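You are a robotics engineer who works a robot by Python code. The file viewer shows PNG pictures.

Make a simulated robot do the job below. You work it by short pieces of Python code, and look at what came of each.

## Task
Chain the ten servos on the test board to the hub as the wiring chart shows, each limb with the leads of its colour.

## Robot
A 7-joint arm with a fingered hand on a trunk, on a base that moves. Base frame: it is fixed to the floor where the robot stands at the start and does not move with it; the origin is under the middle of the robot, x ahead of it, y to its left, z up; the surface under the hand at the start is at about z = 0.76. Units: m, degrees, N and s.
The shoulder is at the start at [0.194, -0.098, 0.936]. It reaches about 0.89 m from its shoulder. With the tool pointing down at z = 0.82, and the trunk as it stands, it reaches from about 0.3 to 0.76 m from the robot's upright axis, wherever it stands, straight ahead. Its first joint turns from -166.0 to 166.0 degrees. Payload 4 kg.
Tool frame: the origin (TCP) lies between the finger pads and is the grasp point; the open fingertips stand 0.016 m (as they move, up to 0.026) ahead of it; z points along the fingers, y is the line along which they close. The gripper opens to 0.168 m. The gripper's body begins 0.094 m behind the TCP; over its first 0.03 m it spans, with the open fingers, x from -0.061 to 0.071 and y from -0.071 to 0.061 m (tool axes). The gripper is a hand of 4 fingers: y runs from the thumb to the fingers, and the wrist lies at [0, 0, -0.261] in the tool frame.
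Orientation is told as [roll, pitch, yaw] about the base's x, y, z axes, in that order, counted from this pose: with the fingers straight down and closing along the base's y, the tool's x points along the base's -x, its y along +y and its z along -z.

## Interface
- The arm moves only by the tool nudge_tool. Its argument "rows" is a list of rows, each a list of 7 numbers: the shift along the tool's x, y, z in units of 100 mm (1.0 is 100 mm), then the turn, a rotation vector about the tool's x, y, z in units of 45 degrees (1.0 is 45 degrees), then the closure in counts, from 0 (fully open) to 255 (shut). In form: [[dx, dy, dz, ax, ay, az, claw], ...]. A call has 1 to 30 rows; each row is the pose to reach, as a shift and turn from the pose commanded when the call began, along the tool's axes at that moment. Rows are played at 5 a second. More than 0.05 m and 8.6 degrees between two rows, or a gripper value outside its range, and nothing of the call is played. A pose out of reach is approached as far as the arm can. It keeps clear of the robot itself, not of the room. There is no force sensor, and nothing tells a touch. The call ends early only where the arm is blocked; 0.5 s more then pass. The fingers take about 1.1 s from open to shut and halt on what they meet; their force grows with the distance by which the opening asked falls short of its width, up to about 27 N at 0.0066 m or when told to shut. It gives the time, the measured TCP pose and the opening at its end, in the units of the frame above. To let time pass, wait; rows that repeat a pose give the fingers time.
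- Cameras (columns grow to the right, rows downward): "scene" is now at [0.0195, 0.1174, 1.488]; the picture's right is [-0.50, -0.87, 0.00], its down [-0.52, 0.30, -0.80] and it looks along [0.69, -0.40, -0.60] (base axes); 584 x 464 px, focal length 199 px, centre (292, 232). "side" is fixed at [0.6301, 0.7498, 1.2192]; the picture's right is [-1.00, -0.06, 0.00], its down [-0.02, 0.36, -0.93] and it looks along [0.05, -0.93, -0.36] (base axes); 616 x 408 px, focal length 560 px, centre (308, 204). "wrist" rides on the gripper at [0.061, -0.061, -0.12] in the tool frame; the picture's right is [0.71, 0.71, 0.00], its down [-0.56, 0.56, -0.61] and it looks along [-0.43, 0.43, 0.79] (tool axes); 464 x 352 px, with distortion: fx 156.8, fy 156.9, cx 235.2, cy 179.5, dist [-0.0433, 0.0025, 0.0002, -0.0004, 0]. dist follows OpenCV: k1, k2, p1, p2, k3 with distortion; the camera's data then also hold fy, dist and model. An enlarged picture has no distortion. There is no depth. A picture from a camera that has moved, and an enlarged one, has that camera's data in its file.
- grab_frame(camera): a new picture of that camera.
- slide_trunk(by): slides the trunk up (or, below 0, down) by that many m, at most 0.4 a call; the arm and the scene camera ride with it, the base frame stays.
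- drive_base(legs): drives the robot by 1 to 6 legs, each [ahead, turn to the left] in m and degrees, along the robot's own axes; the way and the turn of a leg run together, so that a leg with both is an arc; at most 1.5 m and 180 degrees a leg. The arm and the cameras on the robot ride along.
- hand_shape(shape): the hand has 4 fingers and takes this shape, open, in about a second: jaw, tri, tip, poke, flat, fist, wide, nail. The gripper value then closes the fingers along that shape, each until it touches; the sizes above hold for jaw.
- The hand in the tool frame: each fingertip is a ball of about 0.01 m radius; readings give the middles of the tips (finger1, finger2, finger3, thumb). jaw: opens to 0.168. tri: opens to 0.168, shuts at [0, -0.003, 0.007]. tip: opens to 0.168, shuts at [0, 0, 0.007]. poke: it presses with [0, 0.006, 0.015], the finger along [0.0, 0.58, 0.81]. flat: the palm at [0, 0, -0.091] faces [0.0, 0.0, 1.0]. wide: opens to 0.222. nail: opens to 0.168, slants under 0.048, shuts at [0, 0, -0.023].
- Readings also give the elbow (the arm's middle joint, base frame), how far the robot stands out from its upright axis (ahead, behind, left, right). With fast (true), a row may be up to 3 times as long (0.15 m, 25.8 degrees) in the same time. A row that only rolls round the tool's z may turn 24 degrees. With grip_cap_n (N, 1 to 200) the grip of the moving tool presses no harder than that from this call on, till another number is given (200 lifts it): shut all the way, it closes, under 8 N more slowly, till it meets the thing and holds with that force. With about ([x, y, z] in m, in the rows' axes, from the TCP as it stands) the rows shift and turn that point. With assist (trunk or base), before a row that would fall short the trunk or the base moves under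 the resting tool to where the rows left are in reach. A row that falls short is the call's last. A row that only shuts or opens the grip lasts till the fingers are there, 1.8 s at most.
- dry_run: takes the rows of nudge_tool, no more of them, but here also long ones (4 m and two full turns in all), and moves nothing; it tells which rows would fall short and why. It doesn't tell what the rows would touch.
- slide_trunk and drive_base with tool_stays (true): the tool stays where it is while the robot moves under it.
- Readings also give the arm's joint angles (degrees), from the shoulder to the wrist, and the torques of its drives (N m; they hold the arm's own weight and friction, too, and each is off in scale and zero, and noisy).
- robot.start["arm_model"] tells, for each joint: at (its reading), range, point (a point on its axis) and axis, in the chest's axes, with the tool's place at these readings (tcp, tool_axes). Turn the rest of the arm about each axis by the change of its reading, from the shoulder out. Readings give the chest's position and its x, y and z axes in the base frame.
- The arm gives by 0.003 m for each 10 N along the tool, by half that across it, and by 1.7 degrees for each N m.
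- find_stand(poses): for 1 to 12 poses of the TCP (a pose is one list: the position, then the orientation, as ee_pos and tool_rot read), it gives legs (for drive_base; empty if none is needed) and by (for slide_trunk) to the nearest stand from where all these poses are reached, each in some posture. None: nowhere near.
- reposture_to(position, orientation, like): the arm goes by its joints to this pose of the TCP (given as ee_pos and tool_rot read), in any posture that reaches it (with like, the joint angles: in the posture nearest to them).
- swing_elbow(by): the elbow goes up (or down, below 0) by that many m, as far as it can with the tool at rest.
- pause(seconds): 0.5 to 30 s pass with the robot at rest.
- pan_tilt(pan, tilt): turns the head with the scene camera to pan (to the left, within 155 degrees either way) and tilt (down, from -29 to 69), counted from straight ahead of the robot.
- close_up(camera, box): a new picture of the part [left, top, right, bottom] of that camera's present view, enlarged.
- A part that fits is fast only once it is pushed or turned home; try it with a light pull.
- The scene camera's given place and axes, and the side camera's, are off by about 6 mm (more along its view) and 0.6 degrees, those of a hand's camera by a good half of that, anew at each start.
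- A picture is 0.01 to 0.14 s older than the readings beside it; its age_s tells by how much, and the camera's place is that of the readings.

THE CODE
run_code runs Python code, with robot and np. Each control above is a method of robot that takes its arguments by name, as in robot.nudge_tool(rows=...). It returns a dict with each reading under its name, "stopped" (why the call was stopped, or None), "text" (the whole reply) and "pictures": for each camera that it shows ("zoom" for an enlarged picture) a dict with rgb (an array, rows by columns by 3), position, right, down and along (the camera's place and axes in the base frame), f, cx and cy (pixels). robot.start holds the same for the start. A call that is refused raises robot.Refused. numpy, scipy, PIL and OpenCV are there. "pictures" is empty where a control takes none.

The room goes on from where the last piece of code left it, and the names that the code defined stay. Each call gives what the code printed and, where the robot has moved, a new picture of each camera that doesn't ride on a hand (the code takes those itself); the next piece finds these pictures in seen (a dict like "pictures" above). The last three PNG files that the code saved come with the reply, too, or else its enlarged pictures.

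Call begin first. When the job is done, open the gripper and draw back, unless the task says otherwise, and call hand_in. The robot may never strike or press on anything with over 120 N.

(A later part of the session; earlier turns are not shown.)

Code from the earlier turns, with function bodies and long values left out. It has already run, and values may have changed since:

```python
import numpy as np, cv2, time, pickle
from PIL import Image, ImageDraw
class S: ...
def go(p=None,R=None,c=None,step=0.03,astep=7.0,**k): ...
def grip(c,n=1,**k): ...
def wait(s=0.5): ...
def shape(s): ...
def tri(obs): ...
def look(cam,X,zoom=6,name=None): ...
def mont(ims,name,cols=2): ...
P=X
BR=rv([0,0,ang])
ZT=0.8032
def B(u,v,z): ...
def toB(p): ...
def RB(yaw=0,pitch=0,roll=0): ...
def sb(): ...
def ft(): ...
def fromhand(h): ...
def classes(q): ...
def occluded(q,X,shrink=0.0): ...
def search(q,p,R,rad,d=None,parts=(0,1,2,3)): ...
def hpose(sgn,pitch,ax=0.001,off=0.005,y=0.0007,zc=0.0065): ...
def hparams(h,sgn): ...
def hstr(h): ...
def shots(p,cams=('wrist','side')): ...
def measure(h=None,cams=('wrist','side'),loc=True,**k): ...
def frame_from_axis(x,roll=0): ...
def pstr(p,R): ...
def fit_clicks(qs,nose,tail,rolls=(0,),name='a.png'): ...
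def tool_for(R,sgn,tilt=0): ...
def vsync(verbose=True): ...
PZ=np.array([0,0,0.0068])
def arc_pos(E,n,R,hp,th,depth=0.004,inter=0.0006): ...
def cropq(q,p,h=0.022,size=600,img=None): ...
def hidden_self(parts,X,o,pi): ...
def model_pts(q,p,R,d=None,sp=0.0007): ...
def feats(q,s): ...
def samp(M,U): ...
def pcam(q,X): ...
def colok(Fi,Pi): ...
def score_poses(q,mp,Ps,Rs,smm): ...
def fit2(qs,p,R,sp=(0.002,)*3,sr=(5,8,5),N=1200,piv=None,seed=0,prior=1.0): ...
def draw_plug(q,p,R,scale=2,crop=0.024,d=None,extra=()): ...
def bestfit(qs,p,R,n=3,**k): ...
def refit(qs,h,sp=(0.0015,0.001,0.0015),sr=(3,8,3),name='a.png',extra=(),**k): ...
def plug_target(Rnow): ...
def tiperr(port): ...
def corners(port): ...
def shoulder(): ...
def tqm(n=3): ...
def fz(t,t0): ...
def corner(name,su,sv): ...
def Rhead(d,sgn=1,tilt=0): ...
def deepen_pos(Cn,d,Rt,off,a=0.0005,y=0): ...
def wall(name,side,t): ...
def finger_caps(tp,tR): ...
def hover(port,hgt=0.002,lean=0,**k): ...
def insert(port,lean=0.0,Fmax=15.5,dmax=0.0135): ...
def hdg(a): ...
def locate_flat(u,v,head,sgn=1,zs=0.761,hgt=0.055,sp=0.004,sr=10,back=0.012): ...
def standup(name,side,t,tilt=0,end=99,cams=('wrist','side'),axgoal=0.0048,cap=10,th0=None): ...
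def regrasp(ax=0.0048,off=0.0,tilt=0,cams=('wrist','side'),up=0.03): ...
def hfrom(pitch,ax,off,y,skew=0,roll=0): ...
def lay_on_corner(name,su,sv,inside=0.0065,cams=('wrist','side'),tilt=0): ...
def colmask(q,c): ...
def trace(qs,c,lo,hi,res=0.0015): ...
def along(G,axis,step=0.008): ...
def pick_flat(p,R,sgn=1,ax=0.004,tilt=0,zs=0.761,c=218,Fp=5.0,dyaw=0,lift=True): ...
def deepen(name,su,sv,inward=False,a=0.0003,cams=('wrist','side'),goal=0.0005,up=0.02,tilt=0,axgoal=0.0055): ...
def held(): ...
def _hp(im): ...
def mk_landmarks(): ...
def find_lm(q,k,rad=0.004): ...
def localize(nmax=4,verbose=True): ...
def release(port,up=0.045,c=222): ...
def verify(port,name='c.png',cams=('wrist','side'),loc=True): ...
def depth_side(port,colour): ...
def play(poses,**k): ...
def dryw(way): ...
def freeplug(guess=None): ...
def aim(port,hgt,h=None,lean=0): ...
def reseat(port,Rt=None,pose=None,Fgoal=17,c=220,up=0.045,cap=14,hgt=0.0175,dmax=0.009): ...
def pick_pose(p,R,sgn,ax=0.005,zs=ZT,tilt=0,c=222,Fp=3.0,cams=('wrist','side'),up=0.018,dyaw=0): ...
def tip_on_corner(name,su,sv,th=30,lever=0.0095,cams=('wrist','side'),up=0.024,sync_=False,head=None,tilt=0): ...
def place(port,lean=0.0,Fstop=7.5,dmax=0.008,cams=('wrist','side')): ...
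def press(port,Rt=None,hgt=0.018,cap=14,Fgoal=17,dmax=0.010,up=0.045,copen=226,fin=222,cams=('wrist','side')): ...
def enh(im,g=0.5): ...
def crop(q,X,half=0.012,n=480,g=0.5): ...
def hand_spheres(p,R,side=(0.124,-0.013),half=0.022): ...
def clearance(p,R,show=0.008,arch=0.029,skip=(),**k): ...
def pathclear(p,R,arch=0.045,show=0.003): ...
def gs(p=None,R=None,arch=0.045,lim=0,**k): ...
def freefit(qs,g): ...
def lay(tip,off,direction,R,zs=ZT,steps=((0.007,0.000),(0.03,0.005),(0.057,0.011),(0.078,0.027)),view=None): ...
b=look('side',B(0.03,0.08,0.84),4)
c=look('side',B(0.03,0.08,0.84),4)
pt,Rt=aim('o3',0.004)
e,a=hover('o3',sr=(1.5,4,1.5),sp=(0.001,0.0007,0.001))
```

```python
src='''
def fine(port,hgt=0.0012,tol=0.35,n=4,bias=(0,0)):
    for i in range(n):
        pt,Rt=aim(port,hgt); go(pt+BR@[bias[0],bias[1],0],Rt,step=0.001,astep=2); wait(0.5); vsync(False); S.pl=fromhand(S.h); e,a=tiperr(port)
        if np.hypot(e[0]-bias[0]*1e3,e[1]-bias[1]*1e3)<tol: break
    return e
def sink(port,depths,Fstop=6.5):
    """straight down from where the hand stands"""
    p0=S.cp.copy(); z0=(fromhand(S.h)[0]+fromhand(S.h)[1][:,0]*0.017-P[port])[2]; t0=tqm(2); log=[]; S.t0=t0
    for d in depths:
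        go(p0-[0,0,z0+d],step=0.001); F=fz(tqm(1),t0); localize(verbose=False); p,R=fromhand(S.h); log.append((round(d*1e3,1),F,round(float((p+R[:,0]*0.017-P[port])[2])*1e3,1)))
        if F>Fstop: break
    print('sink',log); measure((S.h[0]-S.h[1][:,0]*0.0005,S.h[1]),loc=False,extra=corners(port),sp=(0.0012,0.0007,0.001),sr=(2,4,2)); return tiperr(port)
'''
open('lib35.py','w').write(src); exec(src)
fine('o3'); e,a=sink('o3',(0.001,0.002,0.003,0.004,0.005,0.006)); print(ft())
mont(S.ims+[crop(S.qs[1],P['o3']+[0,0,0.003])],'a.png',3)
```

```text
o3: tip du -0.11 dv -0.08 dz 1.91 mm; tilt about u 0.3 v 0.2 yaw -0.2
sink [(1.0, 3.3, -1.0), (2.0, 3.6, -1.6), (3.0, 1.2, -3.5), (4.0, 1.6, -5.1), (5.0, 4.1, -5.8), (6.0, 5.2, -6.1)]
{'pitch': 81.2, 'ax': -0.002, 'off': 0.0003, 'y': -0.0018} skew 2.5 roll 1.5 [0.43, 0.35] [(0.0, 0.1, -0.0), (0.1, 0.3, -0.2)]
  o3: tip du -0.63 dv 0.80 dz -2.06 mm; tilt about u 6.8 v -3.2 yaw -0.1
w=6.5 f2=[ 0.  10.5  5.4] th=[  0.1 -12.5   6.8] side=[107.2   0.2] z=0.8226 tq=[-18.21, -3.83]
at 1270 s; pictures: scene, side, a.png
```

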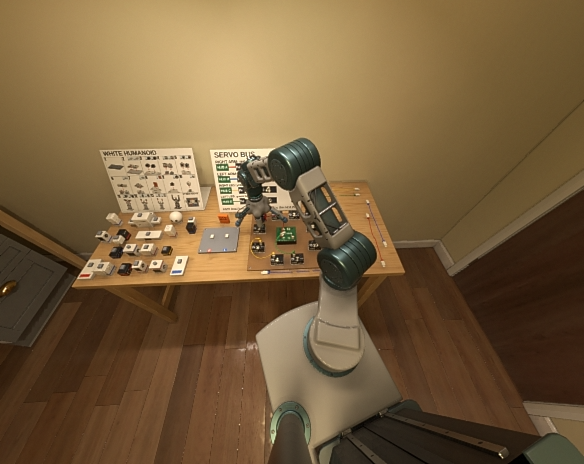

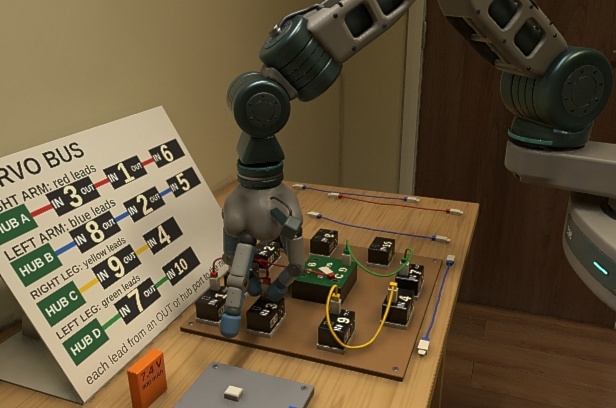

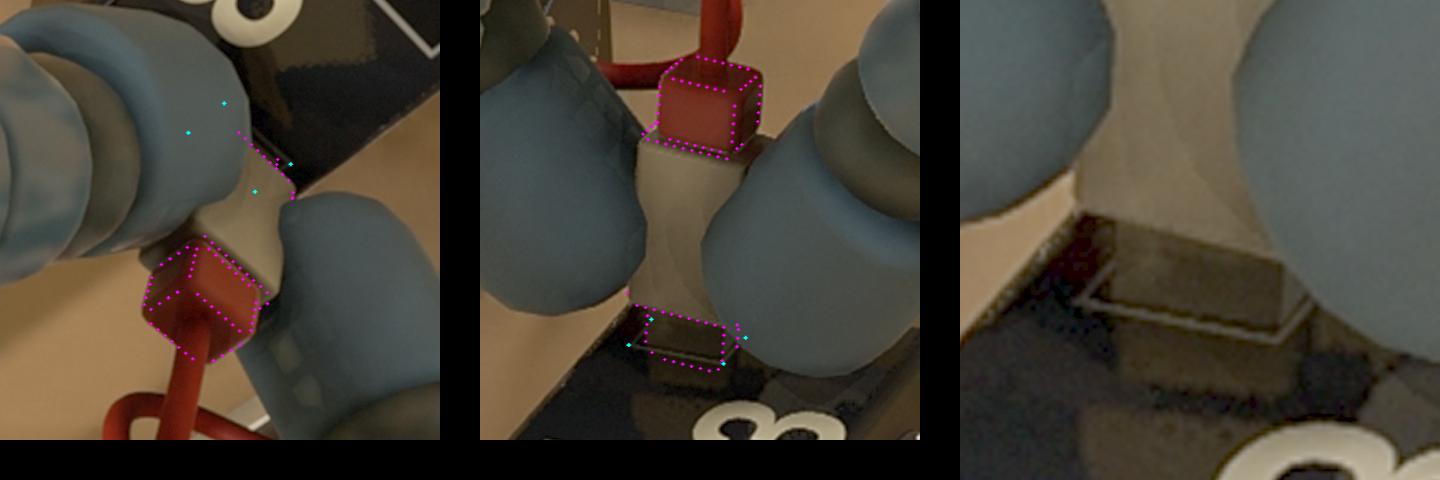

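```python
grip(255,grip_cap_n=5); wait(0.5); print(ft())
grip(255,grip_cap_n=10); wait(0.5); print(ft())
go(S.cp+BR@[0.0003,0.0012,0],step=0.001); p0=S.cp.copy(); log=[]
for d in (0.001,0.002,0.003,0.004,0.005,0.006):
    go(p0-[0,0,d],step=0.001); F=fz(tqm(1),S.t0); localize(verbose=False); hp_=(S.p+S.R@[0,0,0.0065])[2]-ZT; log.append((F,round(hp_*1e3,1)))
    if F>13 or hp_<0.0103: break
print(log); measure(loc=False,extra=corners('o3'),sp=(0.0012,0.0007,0.001),sr=(2,4,2)); tiperr('o3')
mont(S.ims+[crop(S.qs[1],P['o3']+[0,0,0.003])],'a.png',3)
```

```text
w=7.0 f2=[ 0.5 12.2  5.5] th=[ -0.2 -11.    6. ] side=[102.3   3. ] z=0.8224 tq=[-18.59, -3.75]
w=6.1 f2=[ 0.3 11.2  6. ] th=[ -0.2 -11.    6. ] side=[98.1  4.9] z=0.8223 tq=[-19.12, -3.84]
[(4.9, np.float64(12.5)), (5.4, np.float64(11.7)), (7.1, np.float64(11.4)), (9.1, np.float64(10.6)), (10.6, np.float64(10.5)), (12.8, np.float64(10.3))]
{'pitch': 85.3, 'ax': -0.0031, 'off': 0.0002, 'y': -0.001} skew 1.6 roll 0.0 [0.46, 0.35] [(0.0, 0.1, -0.3), (0.0, 0.2, -0.4)]
  o3: tip du -0.01 dv 0.85 dz -3.57 mm; tilt about u 2.7 v -2.5 yaw 1.5
at 1279 s; pictures: scene, side, a.png
```

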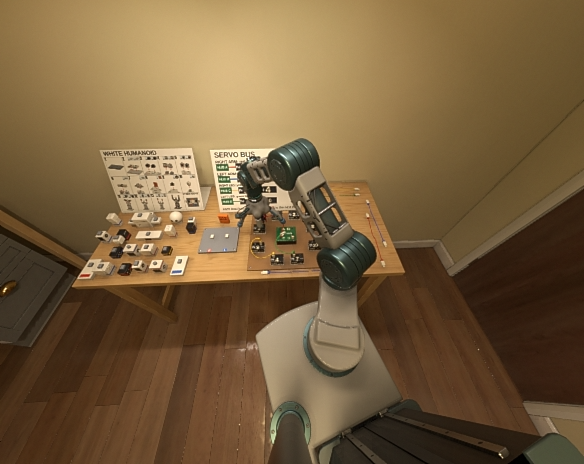

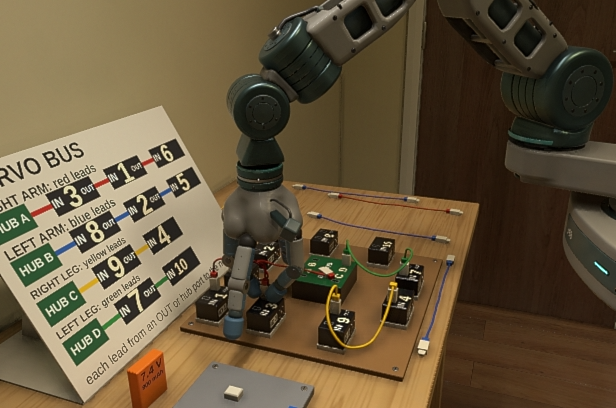

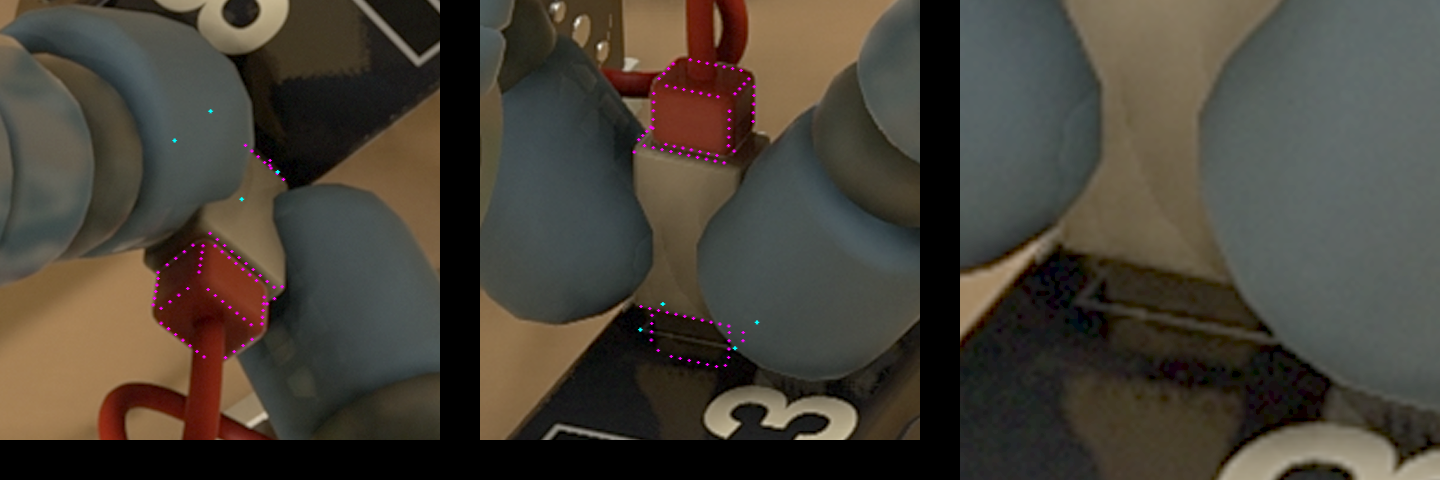

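```python
go(S.cp+[0,0,0.0045],step=0.001); print(fz(tqm(1),S.t0)); localize(verbose=False); measure(loc=False,extra=corners('o3'),sp=(0.0012,0.0007,0.001),sr=(2,4,2),n=2); e,a=tiperr('o3'); I=S.ims
if e[2]<-2.8:
    pl=S.pl; grip(230); wait(0.5); print(ft()); vsync(False)
    qs=shots(pl[0]); p,R,sc=bestfit(qs,*pl,n=3,sp=(0.001,0.001,0.0015),sr=(3,8,4)); S.pl=(p,R); print(sc); tiperr('o3'); I=I+[draw_plug(q,p,R,extra=corners('o3')) for q in qs]
mont(I,'a.png',4)
```

```text
2.7
{'pitch': 84.6, 'ax': -0.0026, 'off': 0.0001, 'y': -0.0005} skew 1.6 roll -0.8 [0.46, 0.32] [(0.1, 0.2, -1.9)]
  o3: tip du 0.95 dv 0.94 dz -3.59 mm; tilt about u 3.2 v -2.4 yaw 2.3
w=17.5 f2=[ 0.3 17.8  6.7] th=[  0.5 -17.6   6.6] side=[123.7 -13.5] z=0.8205 tq=[-18.67, -3.39]
[0.4, 0.33]
  o3: tip du -0.33 dv 0.92 dz -3.43 mm; tilt about u 3.1 v 0.7 yaw 1.2
at 1282 s; pictures: scene, side, a.png
```

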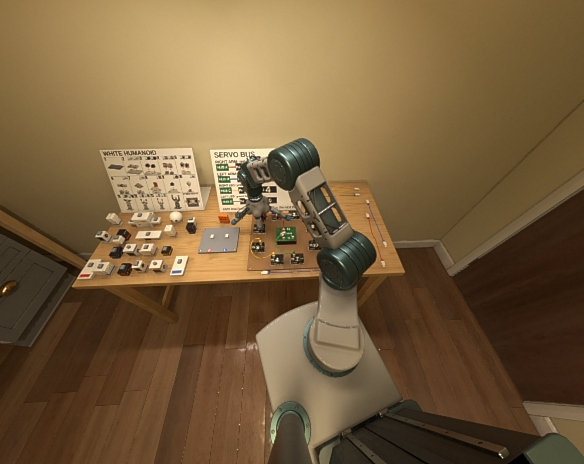

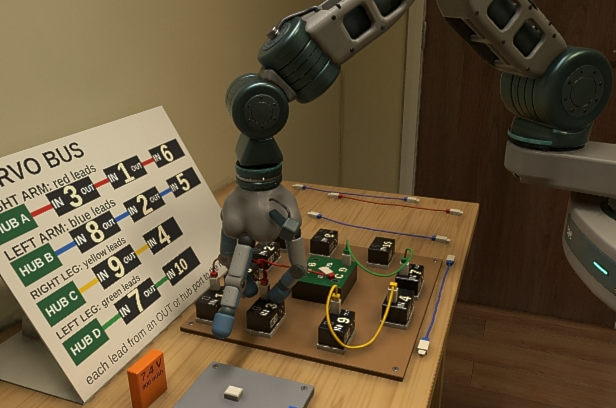

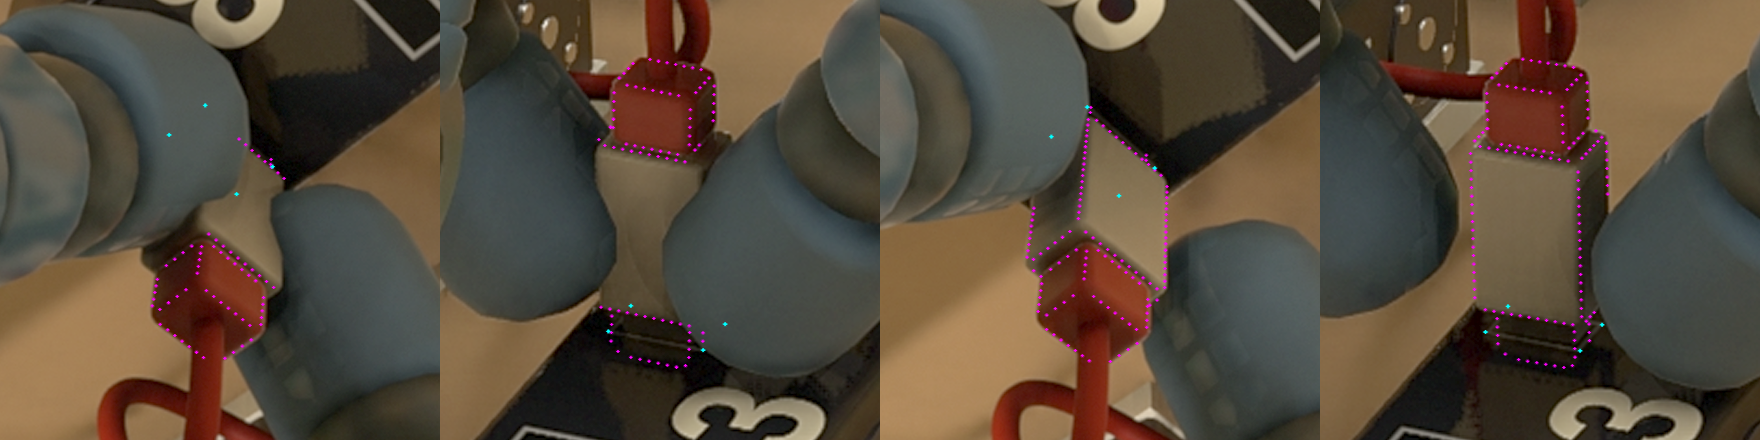

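```python
print(press('o3',RB(-90),hgt=0.019,dmax=0.012,copen=228)); sb()
mont(S.ims+[look('side',B(0.04,0.07,0.83),4)],'c.png',3)
```

```text
w=5.4 f2=[ 0.4 14.4  8.3] th=[  0.3 -12.5   6.8] side=[113.5  -4.2] z=0.8293 tq=[-21.32, -4.6]
press [(6.0, 1.1), (6.0, 1.1), (8.9, 1.5), (11.0, 1.0), (8.1, 4.1), (9.3, 3.6), (10.4, 3.7), (12.2, 4.1), (14.2, 5.3), (14.2, 5.2), (16.8, 5.6)]
verify [0.37, 0.37]  o3: tip du -0.13 dv 0.61 dz -7.11 mm; tilt about u -0.5 v -0.1 yaw 0.2
True
t 1303.7 B [0.0511 0.1114 0.8644] cmdB [0.0521 0.1118 0.8647] rotB [  0.    0.3 -89.9] w 0.022 q [30.2, -49.5, 36.4, 91.3, -0.5, 52.2, 36.8]
at 1304 s; pictures: scene, side, c.png
```

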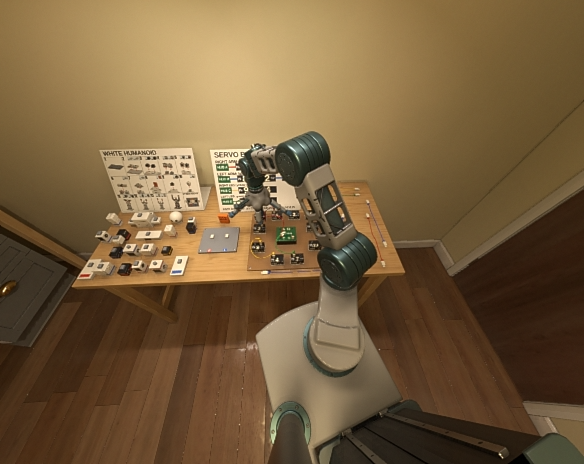

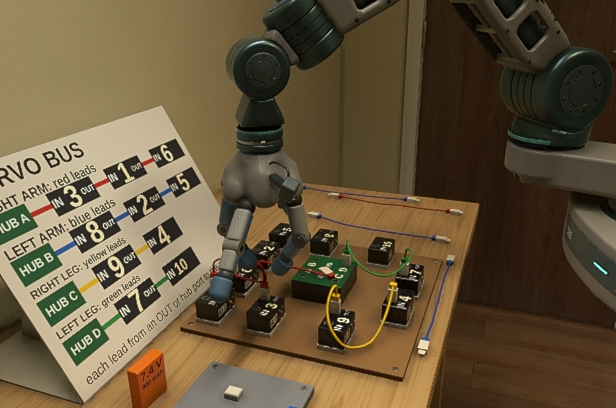

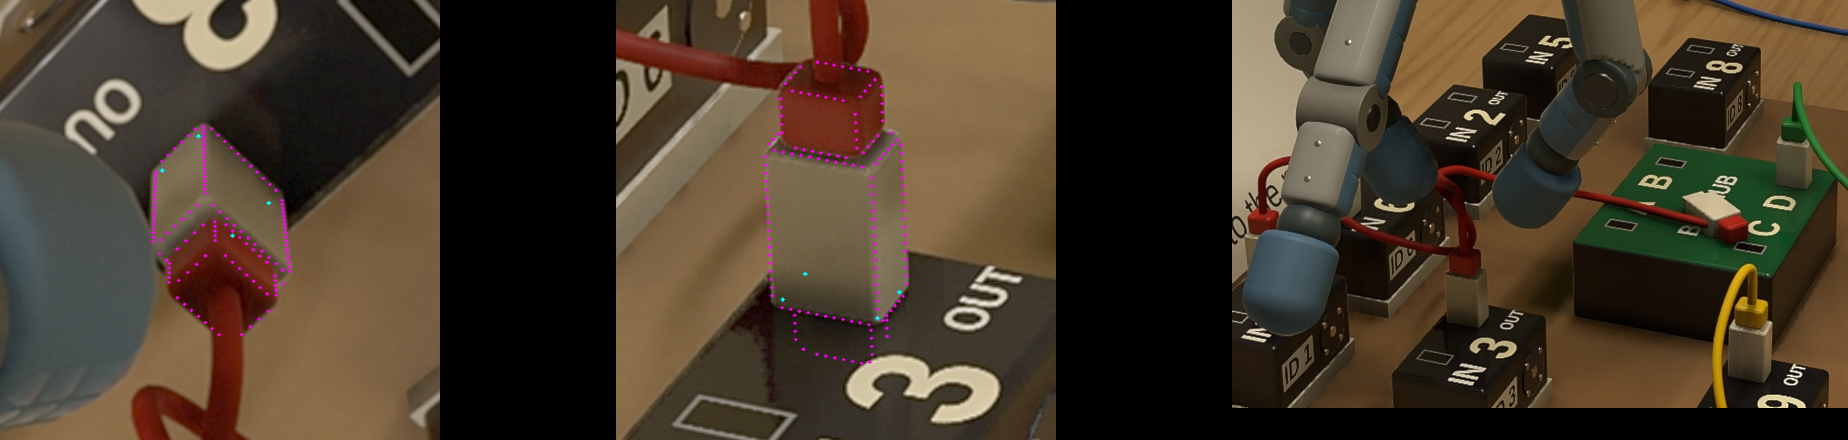

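```python
go(S.cp+[0,0,0.05],step=0.01); gs(B(0.0,0.03,0.905),RB(-55),step=0.012,astep=5); wait(0.5); vsync()
g=B(-0.003,0.014,ZT+0.005); qs=shots(g); w=look('wrist',B(0.02,0.04,0.81),2.2)
p,R,sc=bestfit(qs,g,frame_from_axis(hdg(-52)),n=4,sp=(0.004,0.004,0.002),sr=(10,8,12)); print(pstr(p,R),sc,S.spread); S.pl=(p,R)
s=look('side',B(0.04,0.06,0.83),4)
mont([draw_plug(q,p,R) for q in qs]+[w,s],'a.png',2)
G=trace([w,s],'red',(-0.03,-0.01,0.802),(0.07,0.07,0.85)); print(along(G,0,0.008))
```

```text
loc 9 d [ 0.1 -0.  -0.8] sig [0.22 0.23 0.09] res 6.1 tcp-cmd [-1.24 -0.48 -0.81]
B [-0.0074  0.0157  0.8075] heading -38.8 down -0.2 roll -2.5 wide [ 0.626  0.778 -0.044] [0.49, 0.4] [(0.0, 0.0, -0.0), (0.0, 0.1, -0.0), (0.0, 0.0, -0.0)]
[[-0.021   0.0245  0.8095  0.012 ]
 [-0.015   0.0245  0.8065  0.009 ]
 [ 0.0015  0.0215  0.8065  0.003 ]
 [ 0.0098  0.0192  0.8065  0.003 ]
 [ 0.0173  0.017   0.8057  0.0015]
 [ 0.042   0.0125  0.805   0.    ]
 [ 0.0488  0.011   0.8042  0.003 ]
 [ 0.057   0.011   0.8035  0.003 ]
 [ 0.066   0.011   0.8035  0.003 ]]
at 1308 s; pictures: scene, side, a.png
```

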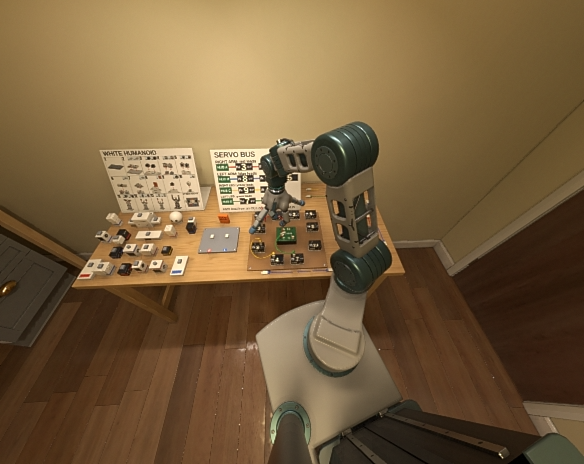

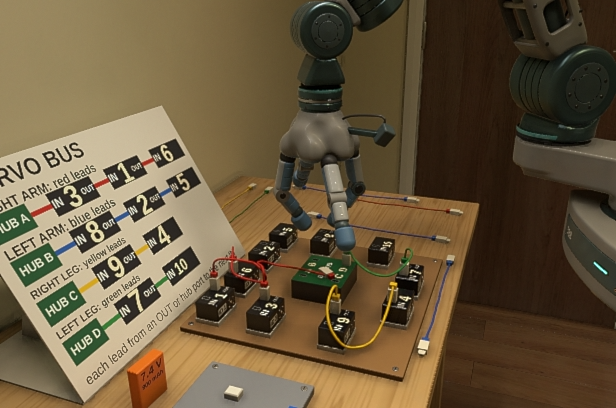

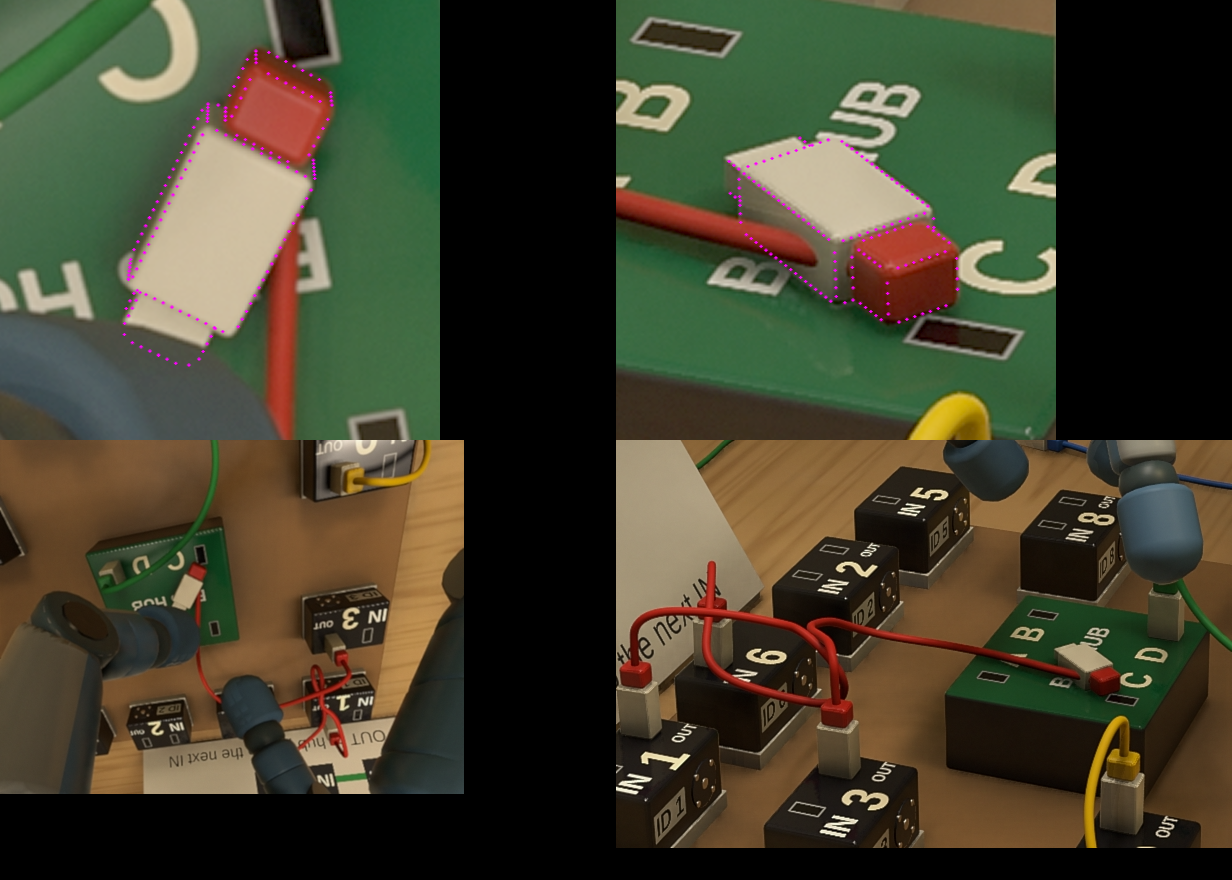

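```python
G=trace([w,s],'green',(-0.06,-0.03,0.808),(-0.01,0.06,0.87)); 
go(B(0.0,0.03,0.95),step=0.01)
qg=[look('wrist',B(-0.04,0.01,0.83),3),look('side',B(-0.04,0.01,0.83),6)]
shape('poke'); wait(0.5); print(S.r['fingertips'], S.r['grip_width'])
a=look('side',S.p+[0,0,0.03],3)
mont([a]+qg,'a.png',3)
```

```text
[[0.0195, -0.0007, -0.0256], [-0.0004, 0.0215, -0.0261], [-0.021, 0.0002, -0.0272], [0.0005, -0.0008, 0.0076]] 0.0001
at 1311 s; pictures: scene, side, a.png
```

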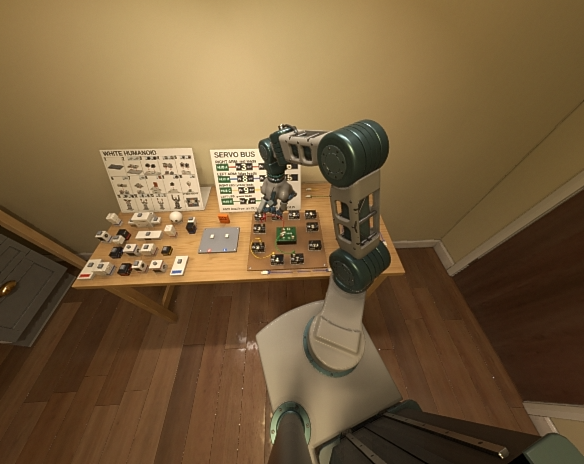

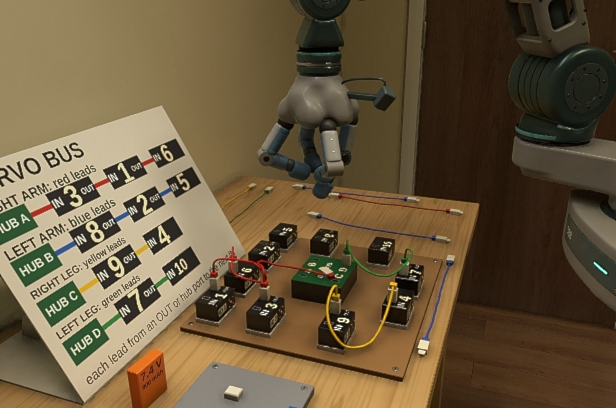

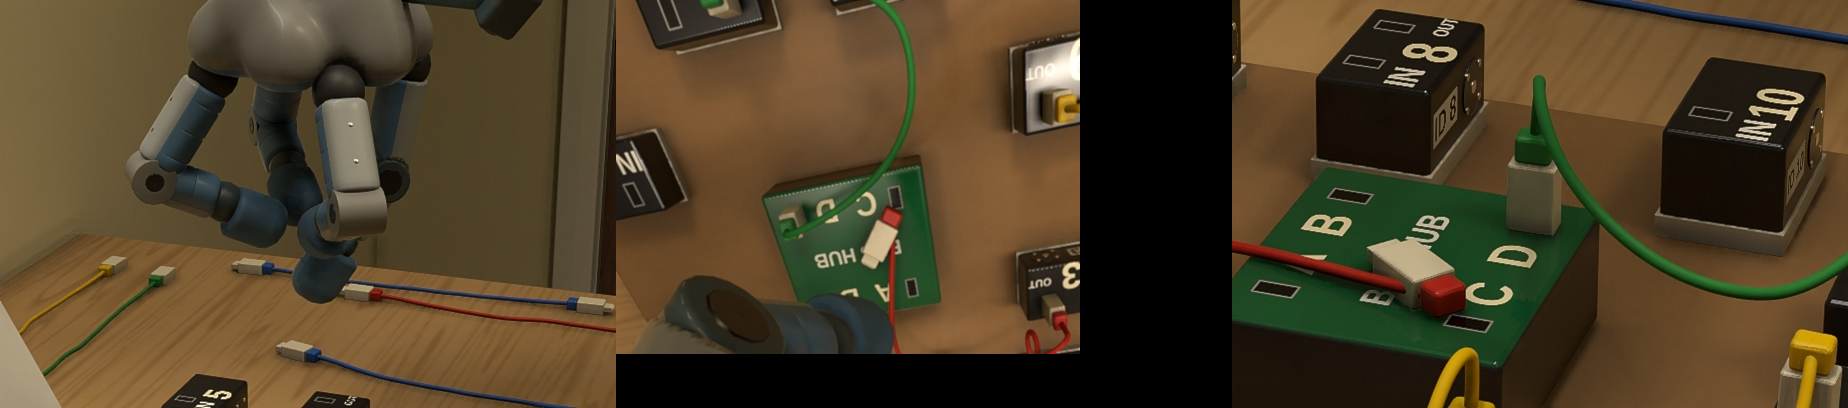

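```python
def epi(qa,ua,qb,pts):
    """point on polyline pts (view b) that best matches pixel ua (view a)"""
    pts=np.array(pts,float); T=np.concatenate([np.linspace(pts[i],pts[i+1],20) for i in range(len(pts)-1)]); r=[tri([(qa,ua),(qb,u)]) for u in T]; k=int(np.argmin([x[1][0] for x in r])); return toB(r[k][0]).round(4),round(r[k][1][0],4)
sp=[(308,78),(316,130),(345,195),(400,255),(470,287),(530,293),(590,278),(615,265)]
for ua in [(180,237),(210,226),(240,203),(270,170),(290,130),(296,80),(290,35)]: print(epi(qg[0],ua,qg[1],sp))
```

```text
(array([-0.0286, -0.0186,  0.8515]), 0.0013)
(array([-0.0332, -0.0016,  0.8597]), 0.0017)
(array([-0.04  ,  0.0153,  0.8678]), 0.0)
(array([-0.0482,  0.0295,  0.8576]), 0.0001)
(array([-0.06  ,  0.0402,  0.8474]), 0.0002)
(array([-0.0756,  0.0457,  0.8388]), 0.0001)
(array([-0.0902,  0.0458,  0.8343]), 0.0001)
at 1311 s; pictures: none, as the robot has not moved
```

```python
Rt=RB(-45); TH=np.array([0.0003,-0.0005,0.0072])
def th_at(u,v,h): return B(u,v,ZT+h)-Rt@TH
go(th_at(-0.02,0.010,0.09),Rt,step=0.01); wait(0.5); vsync()
go(th_at(-0.02,0.008,0.035),step=0.005); go(th_at(-0.031,0.0085,0.022),step=0.004); go(th_at(-0.031,0.0085,0.011),step=0.003); wait(0.5); I=[look('side',B(-0.01,0.015,0.82),6)]
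for u,v in ((-0.027,0.018),(-0.023,0.028),(-0.014,0.037)):
    go(th_at(u,v,0.011),step=0.002); wait(0.5); I.append(look('side',B(-0.01,0.015,0.82),6))
mont(I,'a.png',2)
```

```text
loc 12 d [ 0.2 -0.1  0.4] sig [0.27 0.23 0.1 ] res 12.7 tcp-cmd [0.6  0.7  1.05]
at 1326 s; pictures: scene, side, a.png
```

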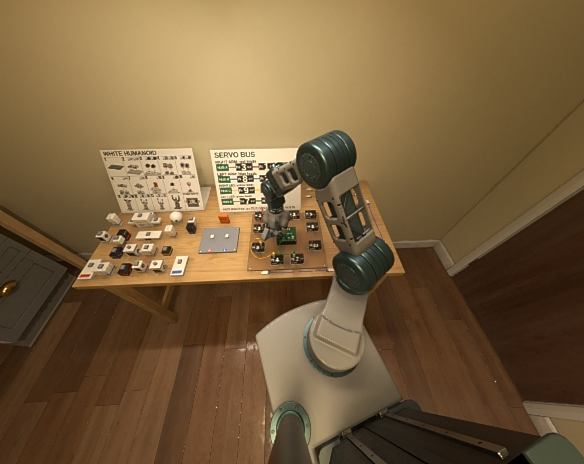

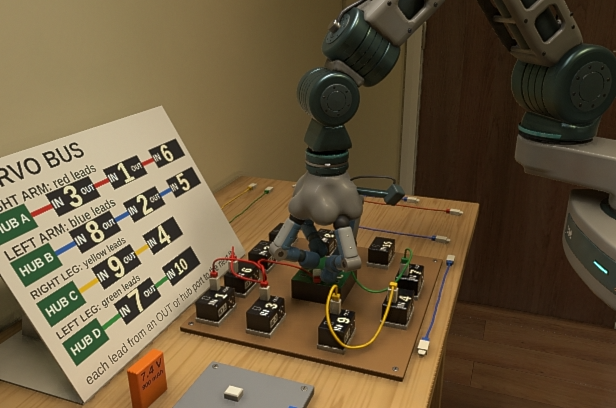

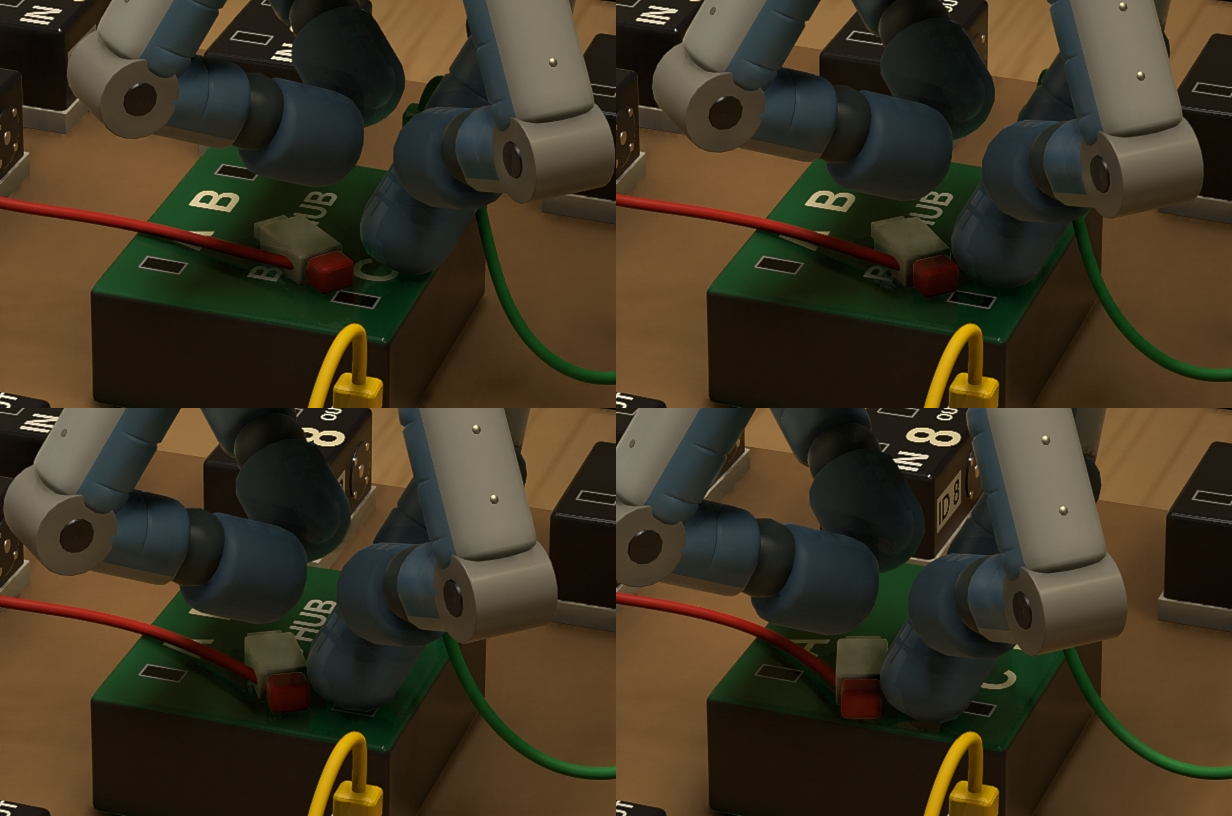

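```python
go(th_at(-0.018,0.034,0.014),step=0.002); go(th_at(-0.018,0.034,0.09),step=0.006); go(th_at(0.03,0.0,0.09),step=0.01); wait(0.5); vsync()
g=B(0.002,0.02,ZT+0.004); qs=[look('wrist',g,4),look('side',g,6)]
p,R,sc=bestfit(qs,g,frame_from_axis(hdg(-68)),n=4,sp=(0.004,0.004,0.001),sr=(4,4,12)); print(pstr(p,R),sc,S.spread); S.pl=(p,R)
mont([draw_plug(q,p,R) for q in qs]+qs,'a.png',2)
G=trace(qs,'red',(0.0,-0.02,0.802),(0.06,0.06,0.85)); print(along(G,0,0.008))
```

```text
loc 14 d [ 0.8 -1.4  0.7] sig [0.3  0.27 0.12] res 12.9 tcp-cmd [ 0.29 -1.1   0.13]
B [0.0001 0.0123 0.8078] heading -41.6 down -3.1 roll -0.9 wide [ 0.665  0.747 -0.015] [0.54, 0.38] [(0.0, 0.1, -0.0), (0.0, 0.1, -0.0), (0.0, 0.1, -0.0)]
[[0.006  0.019  0.808  0.0015]
 [0.0128 0.0168 0.8065 0.003 ]
 [0.021  0.0145 0.8065 0.0015]
 [0.0285 0.0123 0.8057 0.003 ]
 [0.0368 0.0108 0.805  0.003 ]
 [0.0442 0.0093 0.8042 0.0015]
 [0.0525 0.0085 0.8035 0.003 ]]
at 1332 s; pictures: scene, side, a.png
```

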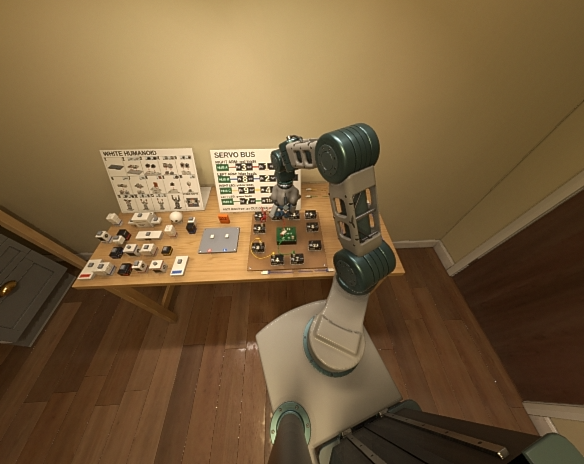

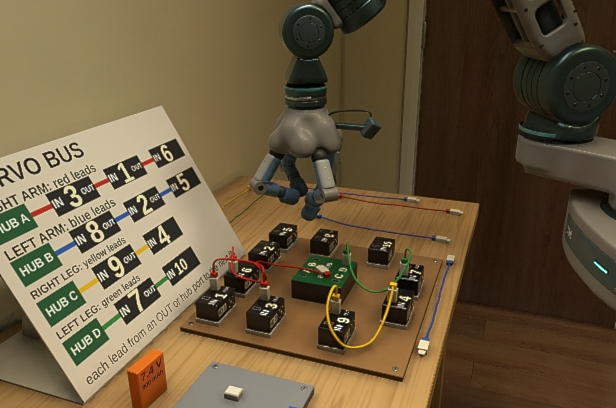

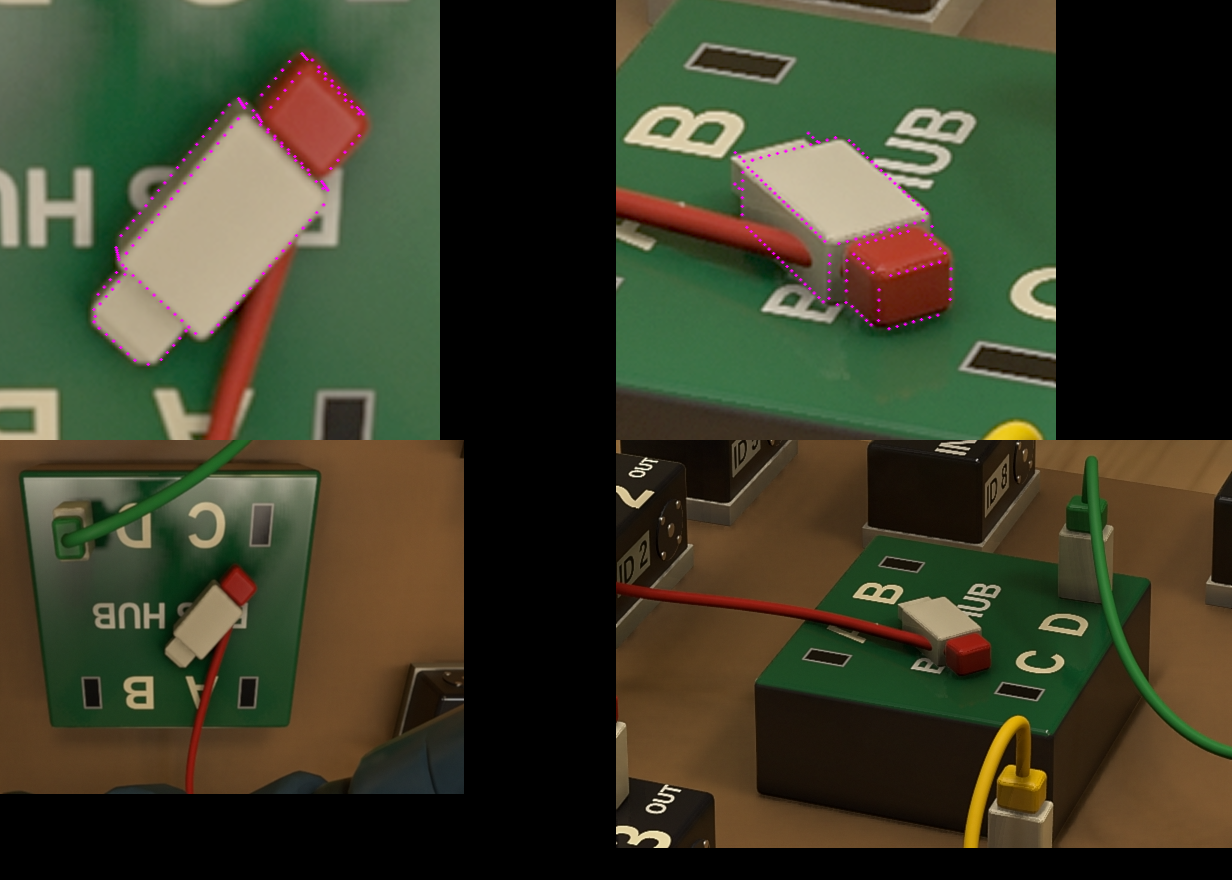

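```python
go(S.cp+[0,0,0.05],step=0.01); shape('tip'); grip(226); wait(0.5); print(ft())
Rt=tool_for(frame_from_axis(R[:,0]*[1,1,0]),-1); g=p-R[:,0]*0.0055; g[2]=ZT+0.0097; g=g-Rt@PZ
print(clearance(g,Rt,half=0.019,show=0.008), clearance(g,Rt,half=0.019,show=0.008,arch=0.045))
```

```text
w=19.0 f2=[ 0.2 18.5  6.6] th=[ -0.1 -19.5   5.3] side=[124.5 -13.1] z=0.9493 tq=[-16.64, -5.04]
{'pinch+1/shub': 0.0, 'pinch-1/shub': 0.0, 'pinch-1/plug_D': 1.7} {'pinch+1/shub': 0.0, 'pinch-1/shub': 0.0, 'pinch-1/plug_D': -5.0}
at 1338 s; pictures: scene, side
```

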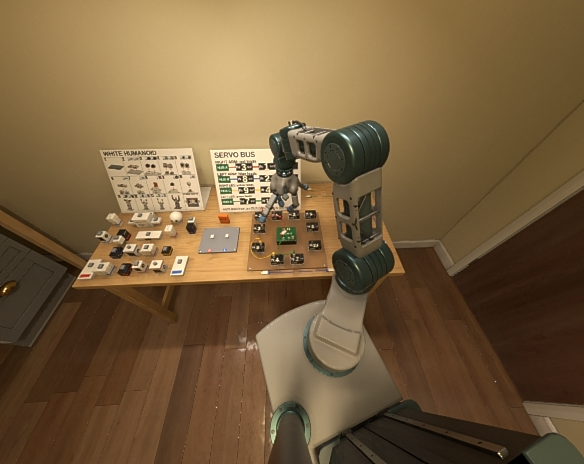

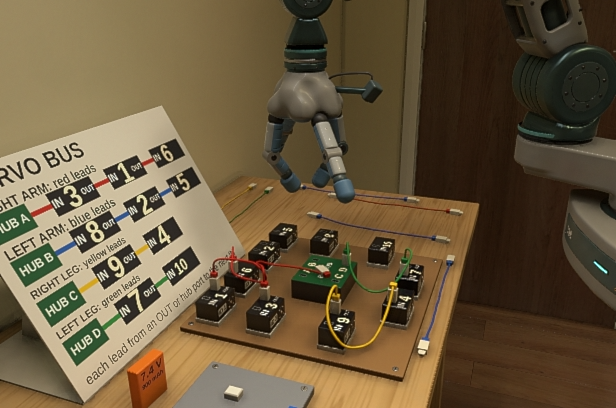

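```python
go(g+BR@[0.02,0.01,0.07],Rt,step=0.01); go(g+BR@[0.02,0.01,0.016],step=0.006); wait(0.5)
p=p.copy(); p[2]=ZT+0.004; R=frame_from_axis(R[:,0]*[1,1,0])
ok=pick_flat(p,R,-1,ax=0.0055,zs=ZT,c=226,Fp=3.5); print(ok); sb()
mont([Image.open('a.png').__array__(),look('side',S.p-[0,0,0.01],6),look('wrist',S.p,2.5)],'a.png',2)
```

```text
{'pinch-1/plug_D': -0.4}
seen B [-0.0004  0.0134  0.8072] heading -42.0 down -0.4 roll 0.0 wide [0.669 0.744 0.   ] [0.52] [(0.0, 0.1, -0.0)]
down -0.001 5.2 w=19.7 f2=[-0.1 18.8  5.9] th=[ -0.3 -19.3   6.3] side=[124.5 -13.1] z=0.8209 tq=[-15.56, -3.24]
w=6.2 f2=[-0.2 13.9  6.8] th=[  0.4 -12.6   6.9] side=[114.3  -4. ] z=0.8202 tq=[-14.84, -2.95]
w=5.6 f2=[-0.2 13.9  6.8] th=[  0.4 -12.6   6.9] side=[113.2  -2.8] z=0.8381 tq=[-17.72, -4.05]
{'pitch': -1.7, 'ax': 0.0048, 'off': 0.0067, 'y': 0.0001} skew -0.2 roll -3.3 [0.54] [(0.2, 0.3, -0.1)]
True
t 1350.9 B [-0.0016  0.0141  0.8381] cmdB [-0.0045  0.0171  0.8367] rotB [  0.    0.2 -42.2] w 0.0056 q [46.2, -62.5, 29.4, 110.3, -0.2, 40.2, -14.1]
Traceback (most recent call last):
  File "code162", line 4, in <module>
    mont([Image.open('a.png').__array__(),look('side',S.p-[0,0,0.01],6),look('wrist',S.p,2.5)],'a.png',2)
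          ^^^^^^^^^^^^^^^^^^^^^^^^^^^^^
AttributeError: 'PngImageFile' object has no attribute '__array__'
at 1351 s; pictures: scene, side, a.png
```

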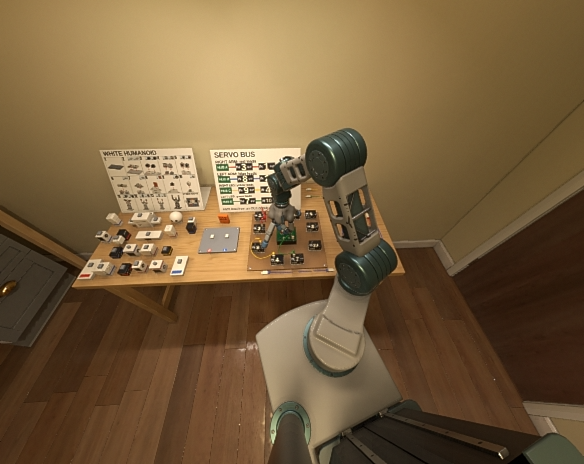

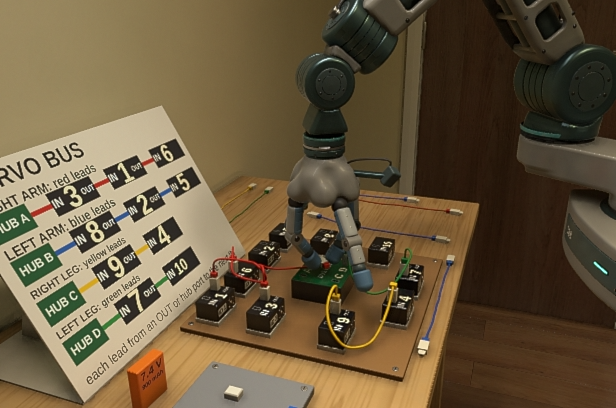

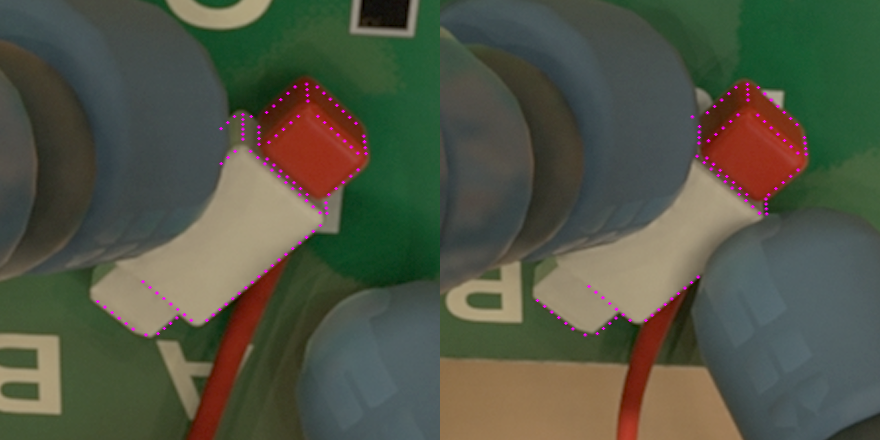

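```python
vsync(False); go(S.cp+BR@[0.008,0,0.034],step=0.004); wait(0.5); held(); I=[look('side',S.p-[0,0,0.015],6),look('wrist',S.p,2.5)]
gs(B(0.02,-0.035,0.872),RB(-45),step=0.004); wait(0.5); held(); I+=[look('side',S.p-[0,0,0.015],6),look('wrist',S.p,2.5)]
mont(I,'a.png',2); print(ft())
```

```text
w=5.6 f2=[-0.2 13.9  6.8] th=[  0.4 -12.6   6.9] side=[113.2  -2.8] z=0.8716 tq=[-17.18, -4.54]
at 1357 s; pictures: scene, side, a.png
```

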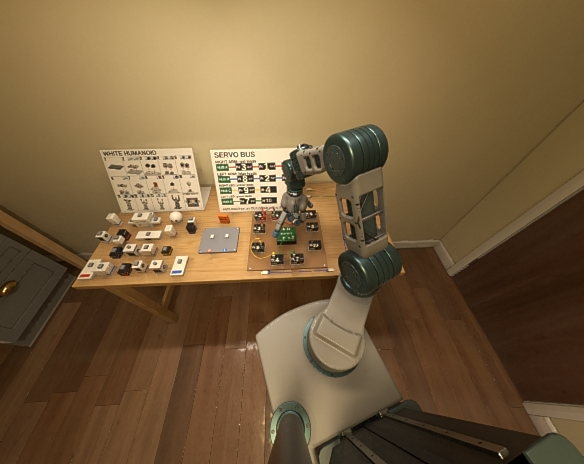

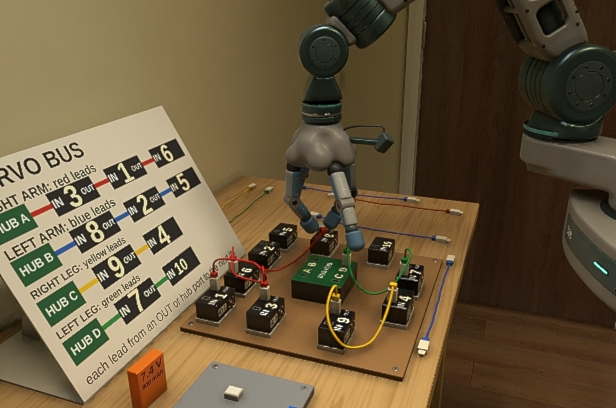

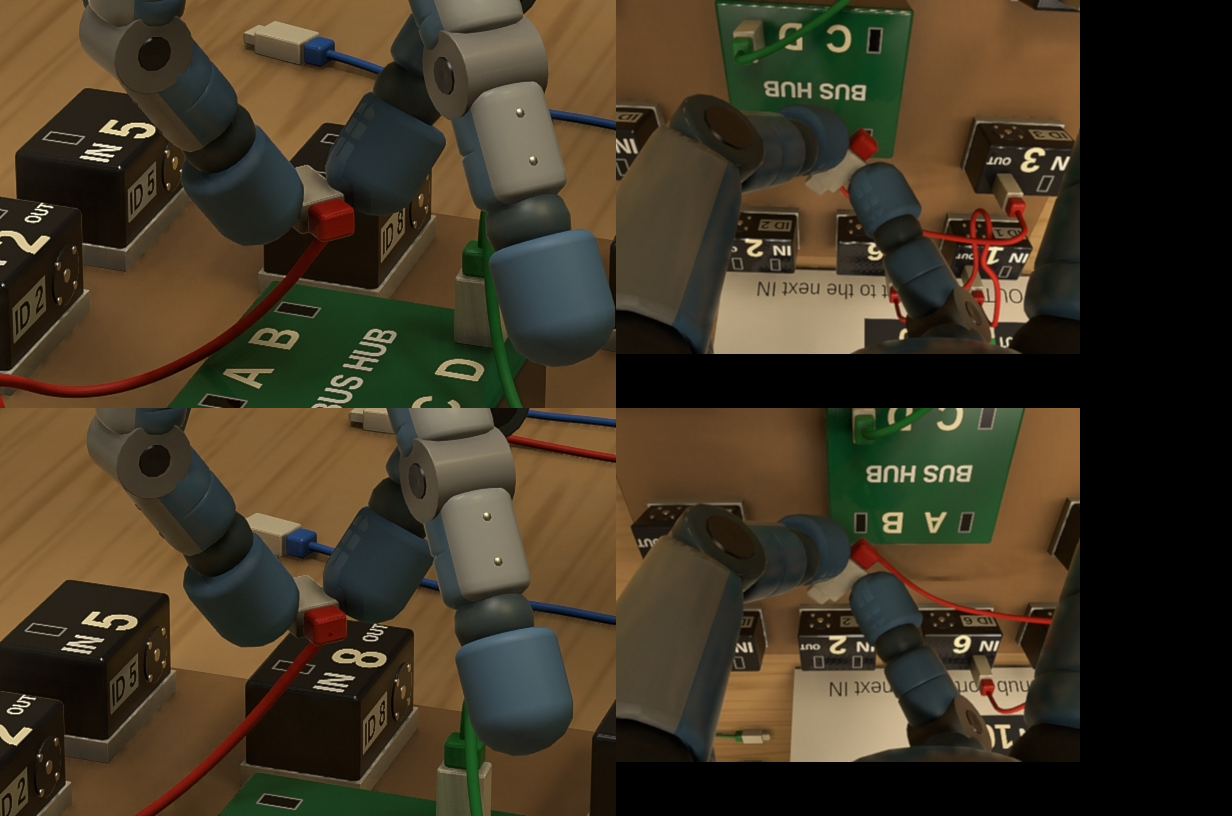

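```python
Cn,d=corner('hub',1,-1); Rt=Rhead(d,-1); pd=deepen_pos(Cn,d,Rt,0.008,0.0003,0)
gs(pd+BR@[-0.006,-0.012,0.03],Rt,step=0.004); gs(pd+BR@[-0.003,-0.006,0.006],Rt,step=0.003,lim=-1); go(pd+[0,0,0.003],step=0.003); wait(0.5); held(); vsync()
measure(loc=False,n=2); mont(S.ims+[look('side',S.p-[0,0,0.015],6),look('wrist',S.p,2.5)],'a.png',2)
```

```text
loc 12 d [-0.2 -0.2 -0.9] sig [0.14 0.14 0.05] res 10.0 tcp-cmd [-0.13  0.55 -0.88]
{'pitch': -2.2, 'ax': 0.005, 'off': 0.0074, 'y': 0.0003} skew -0.1 roll -1.2 [0.53, 0.4] [(0.0, 0.1, -0.0)]
at 1363 s; pictures: scene, side, a.png
```

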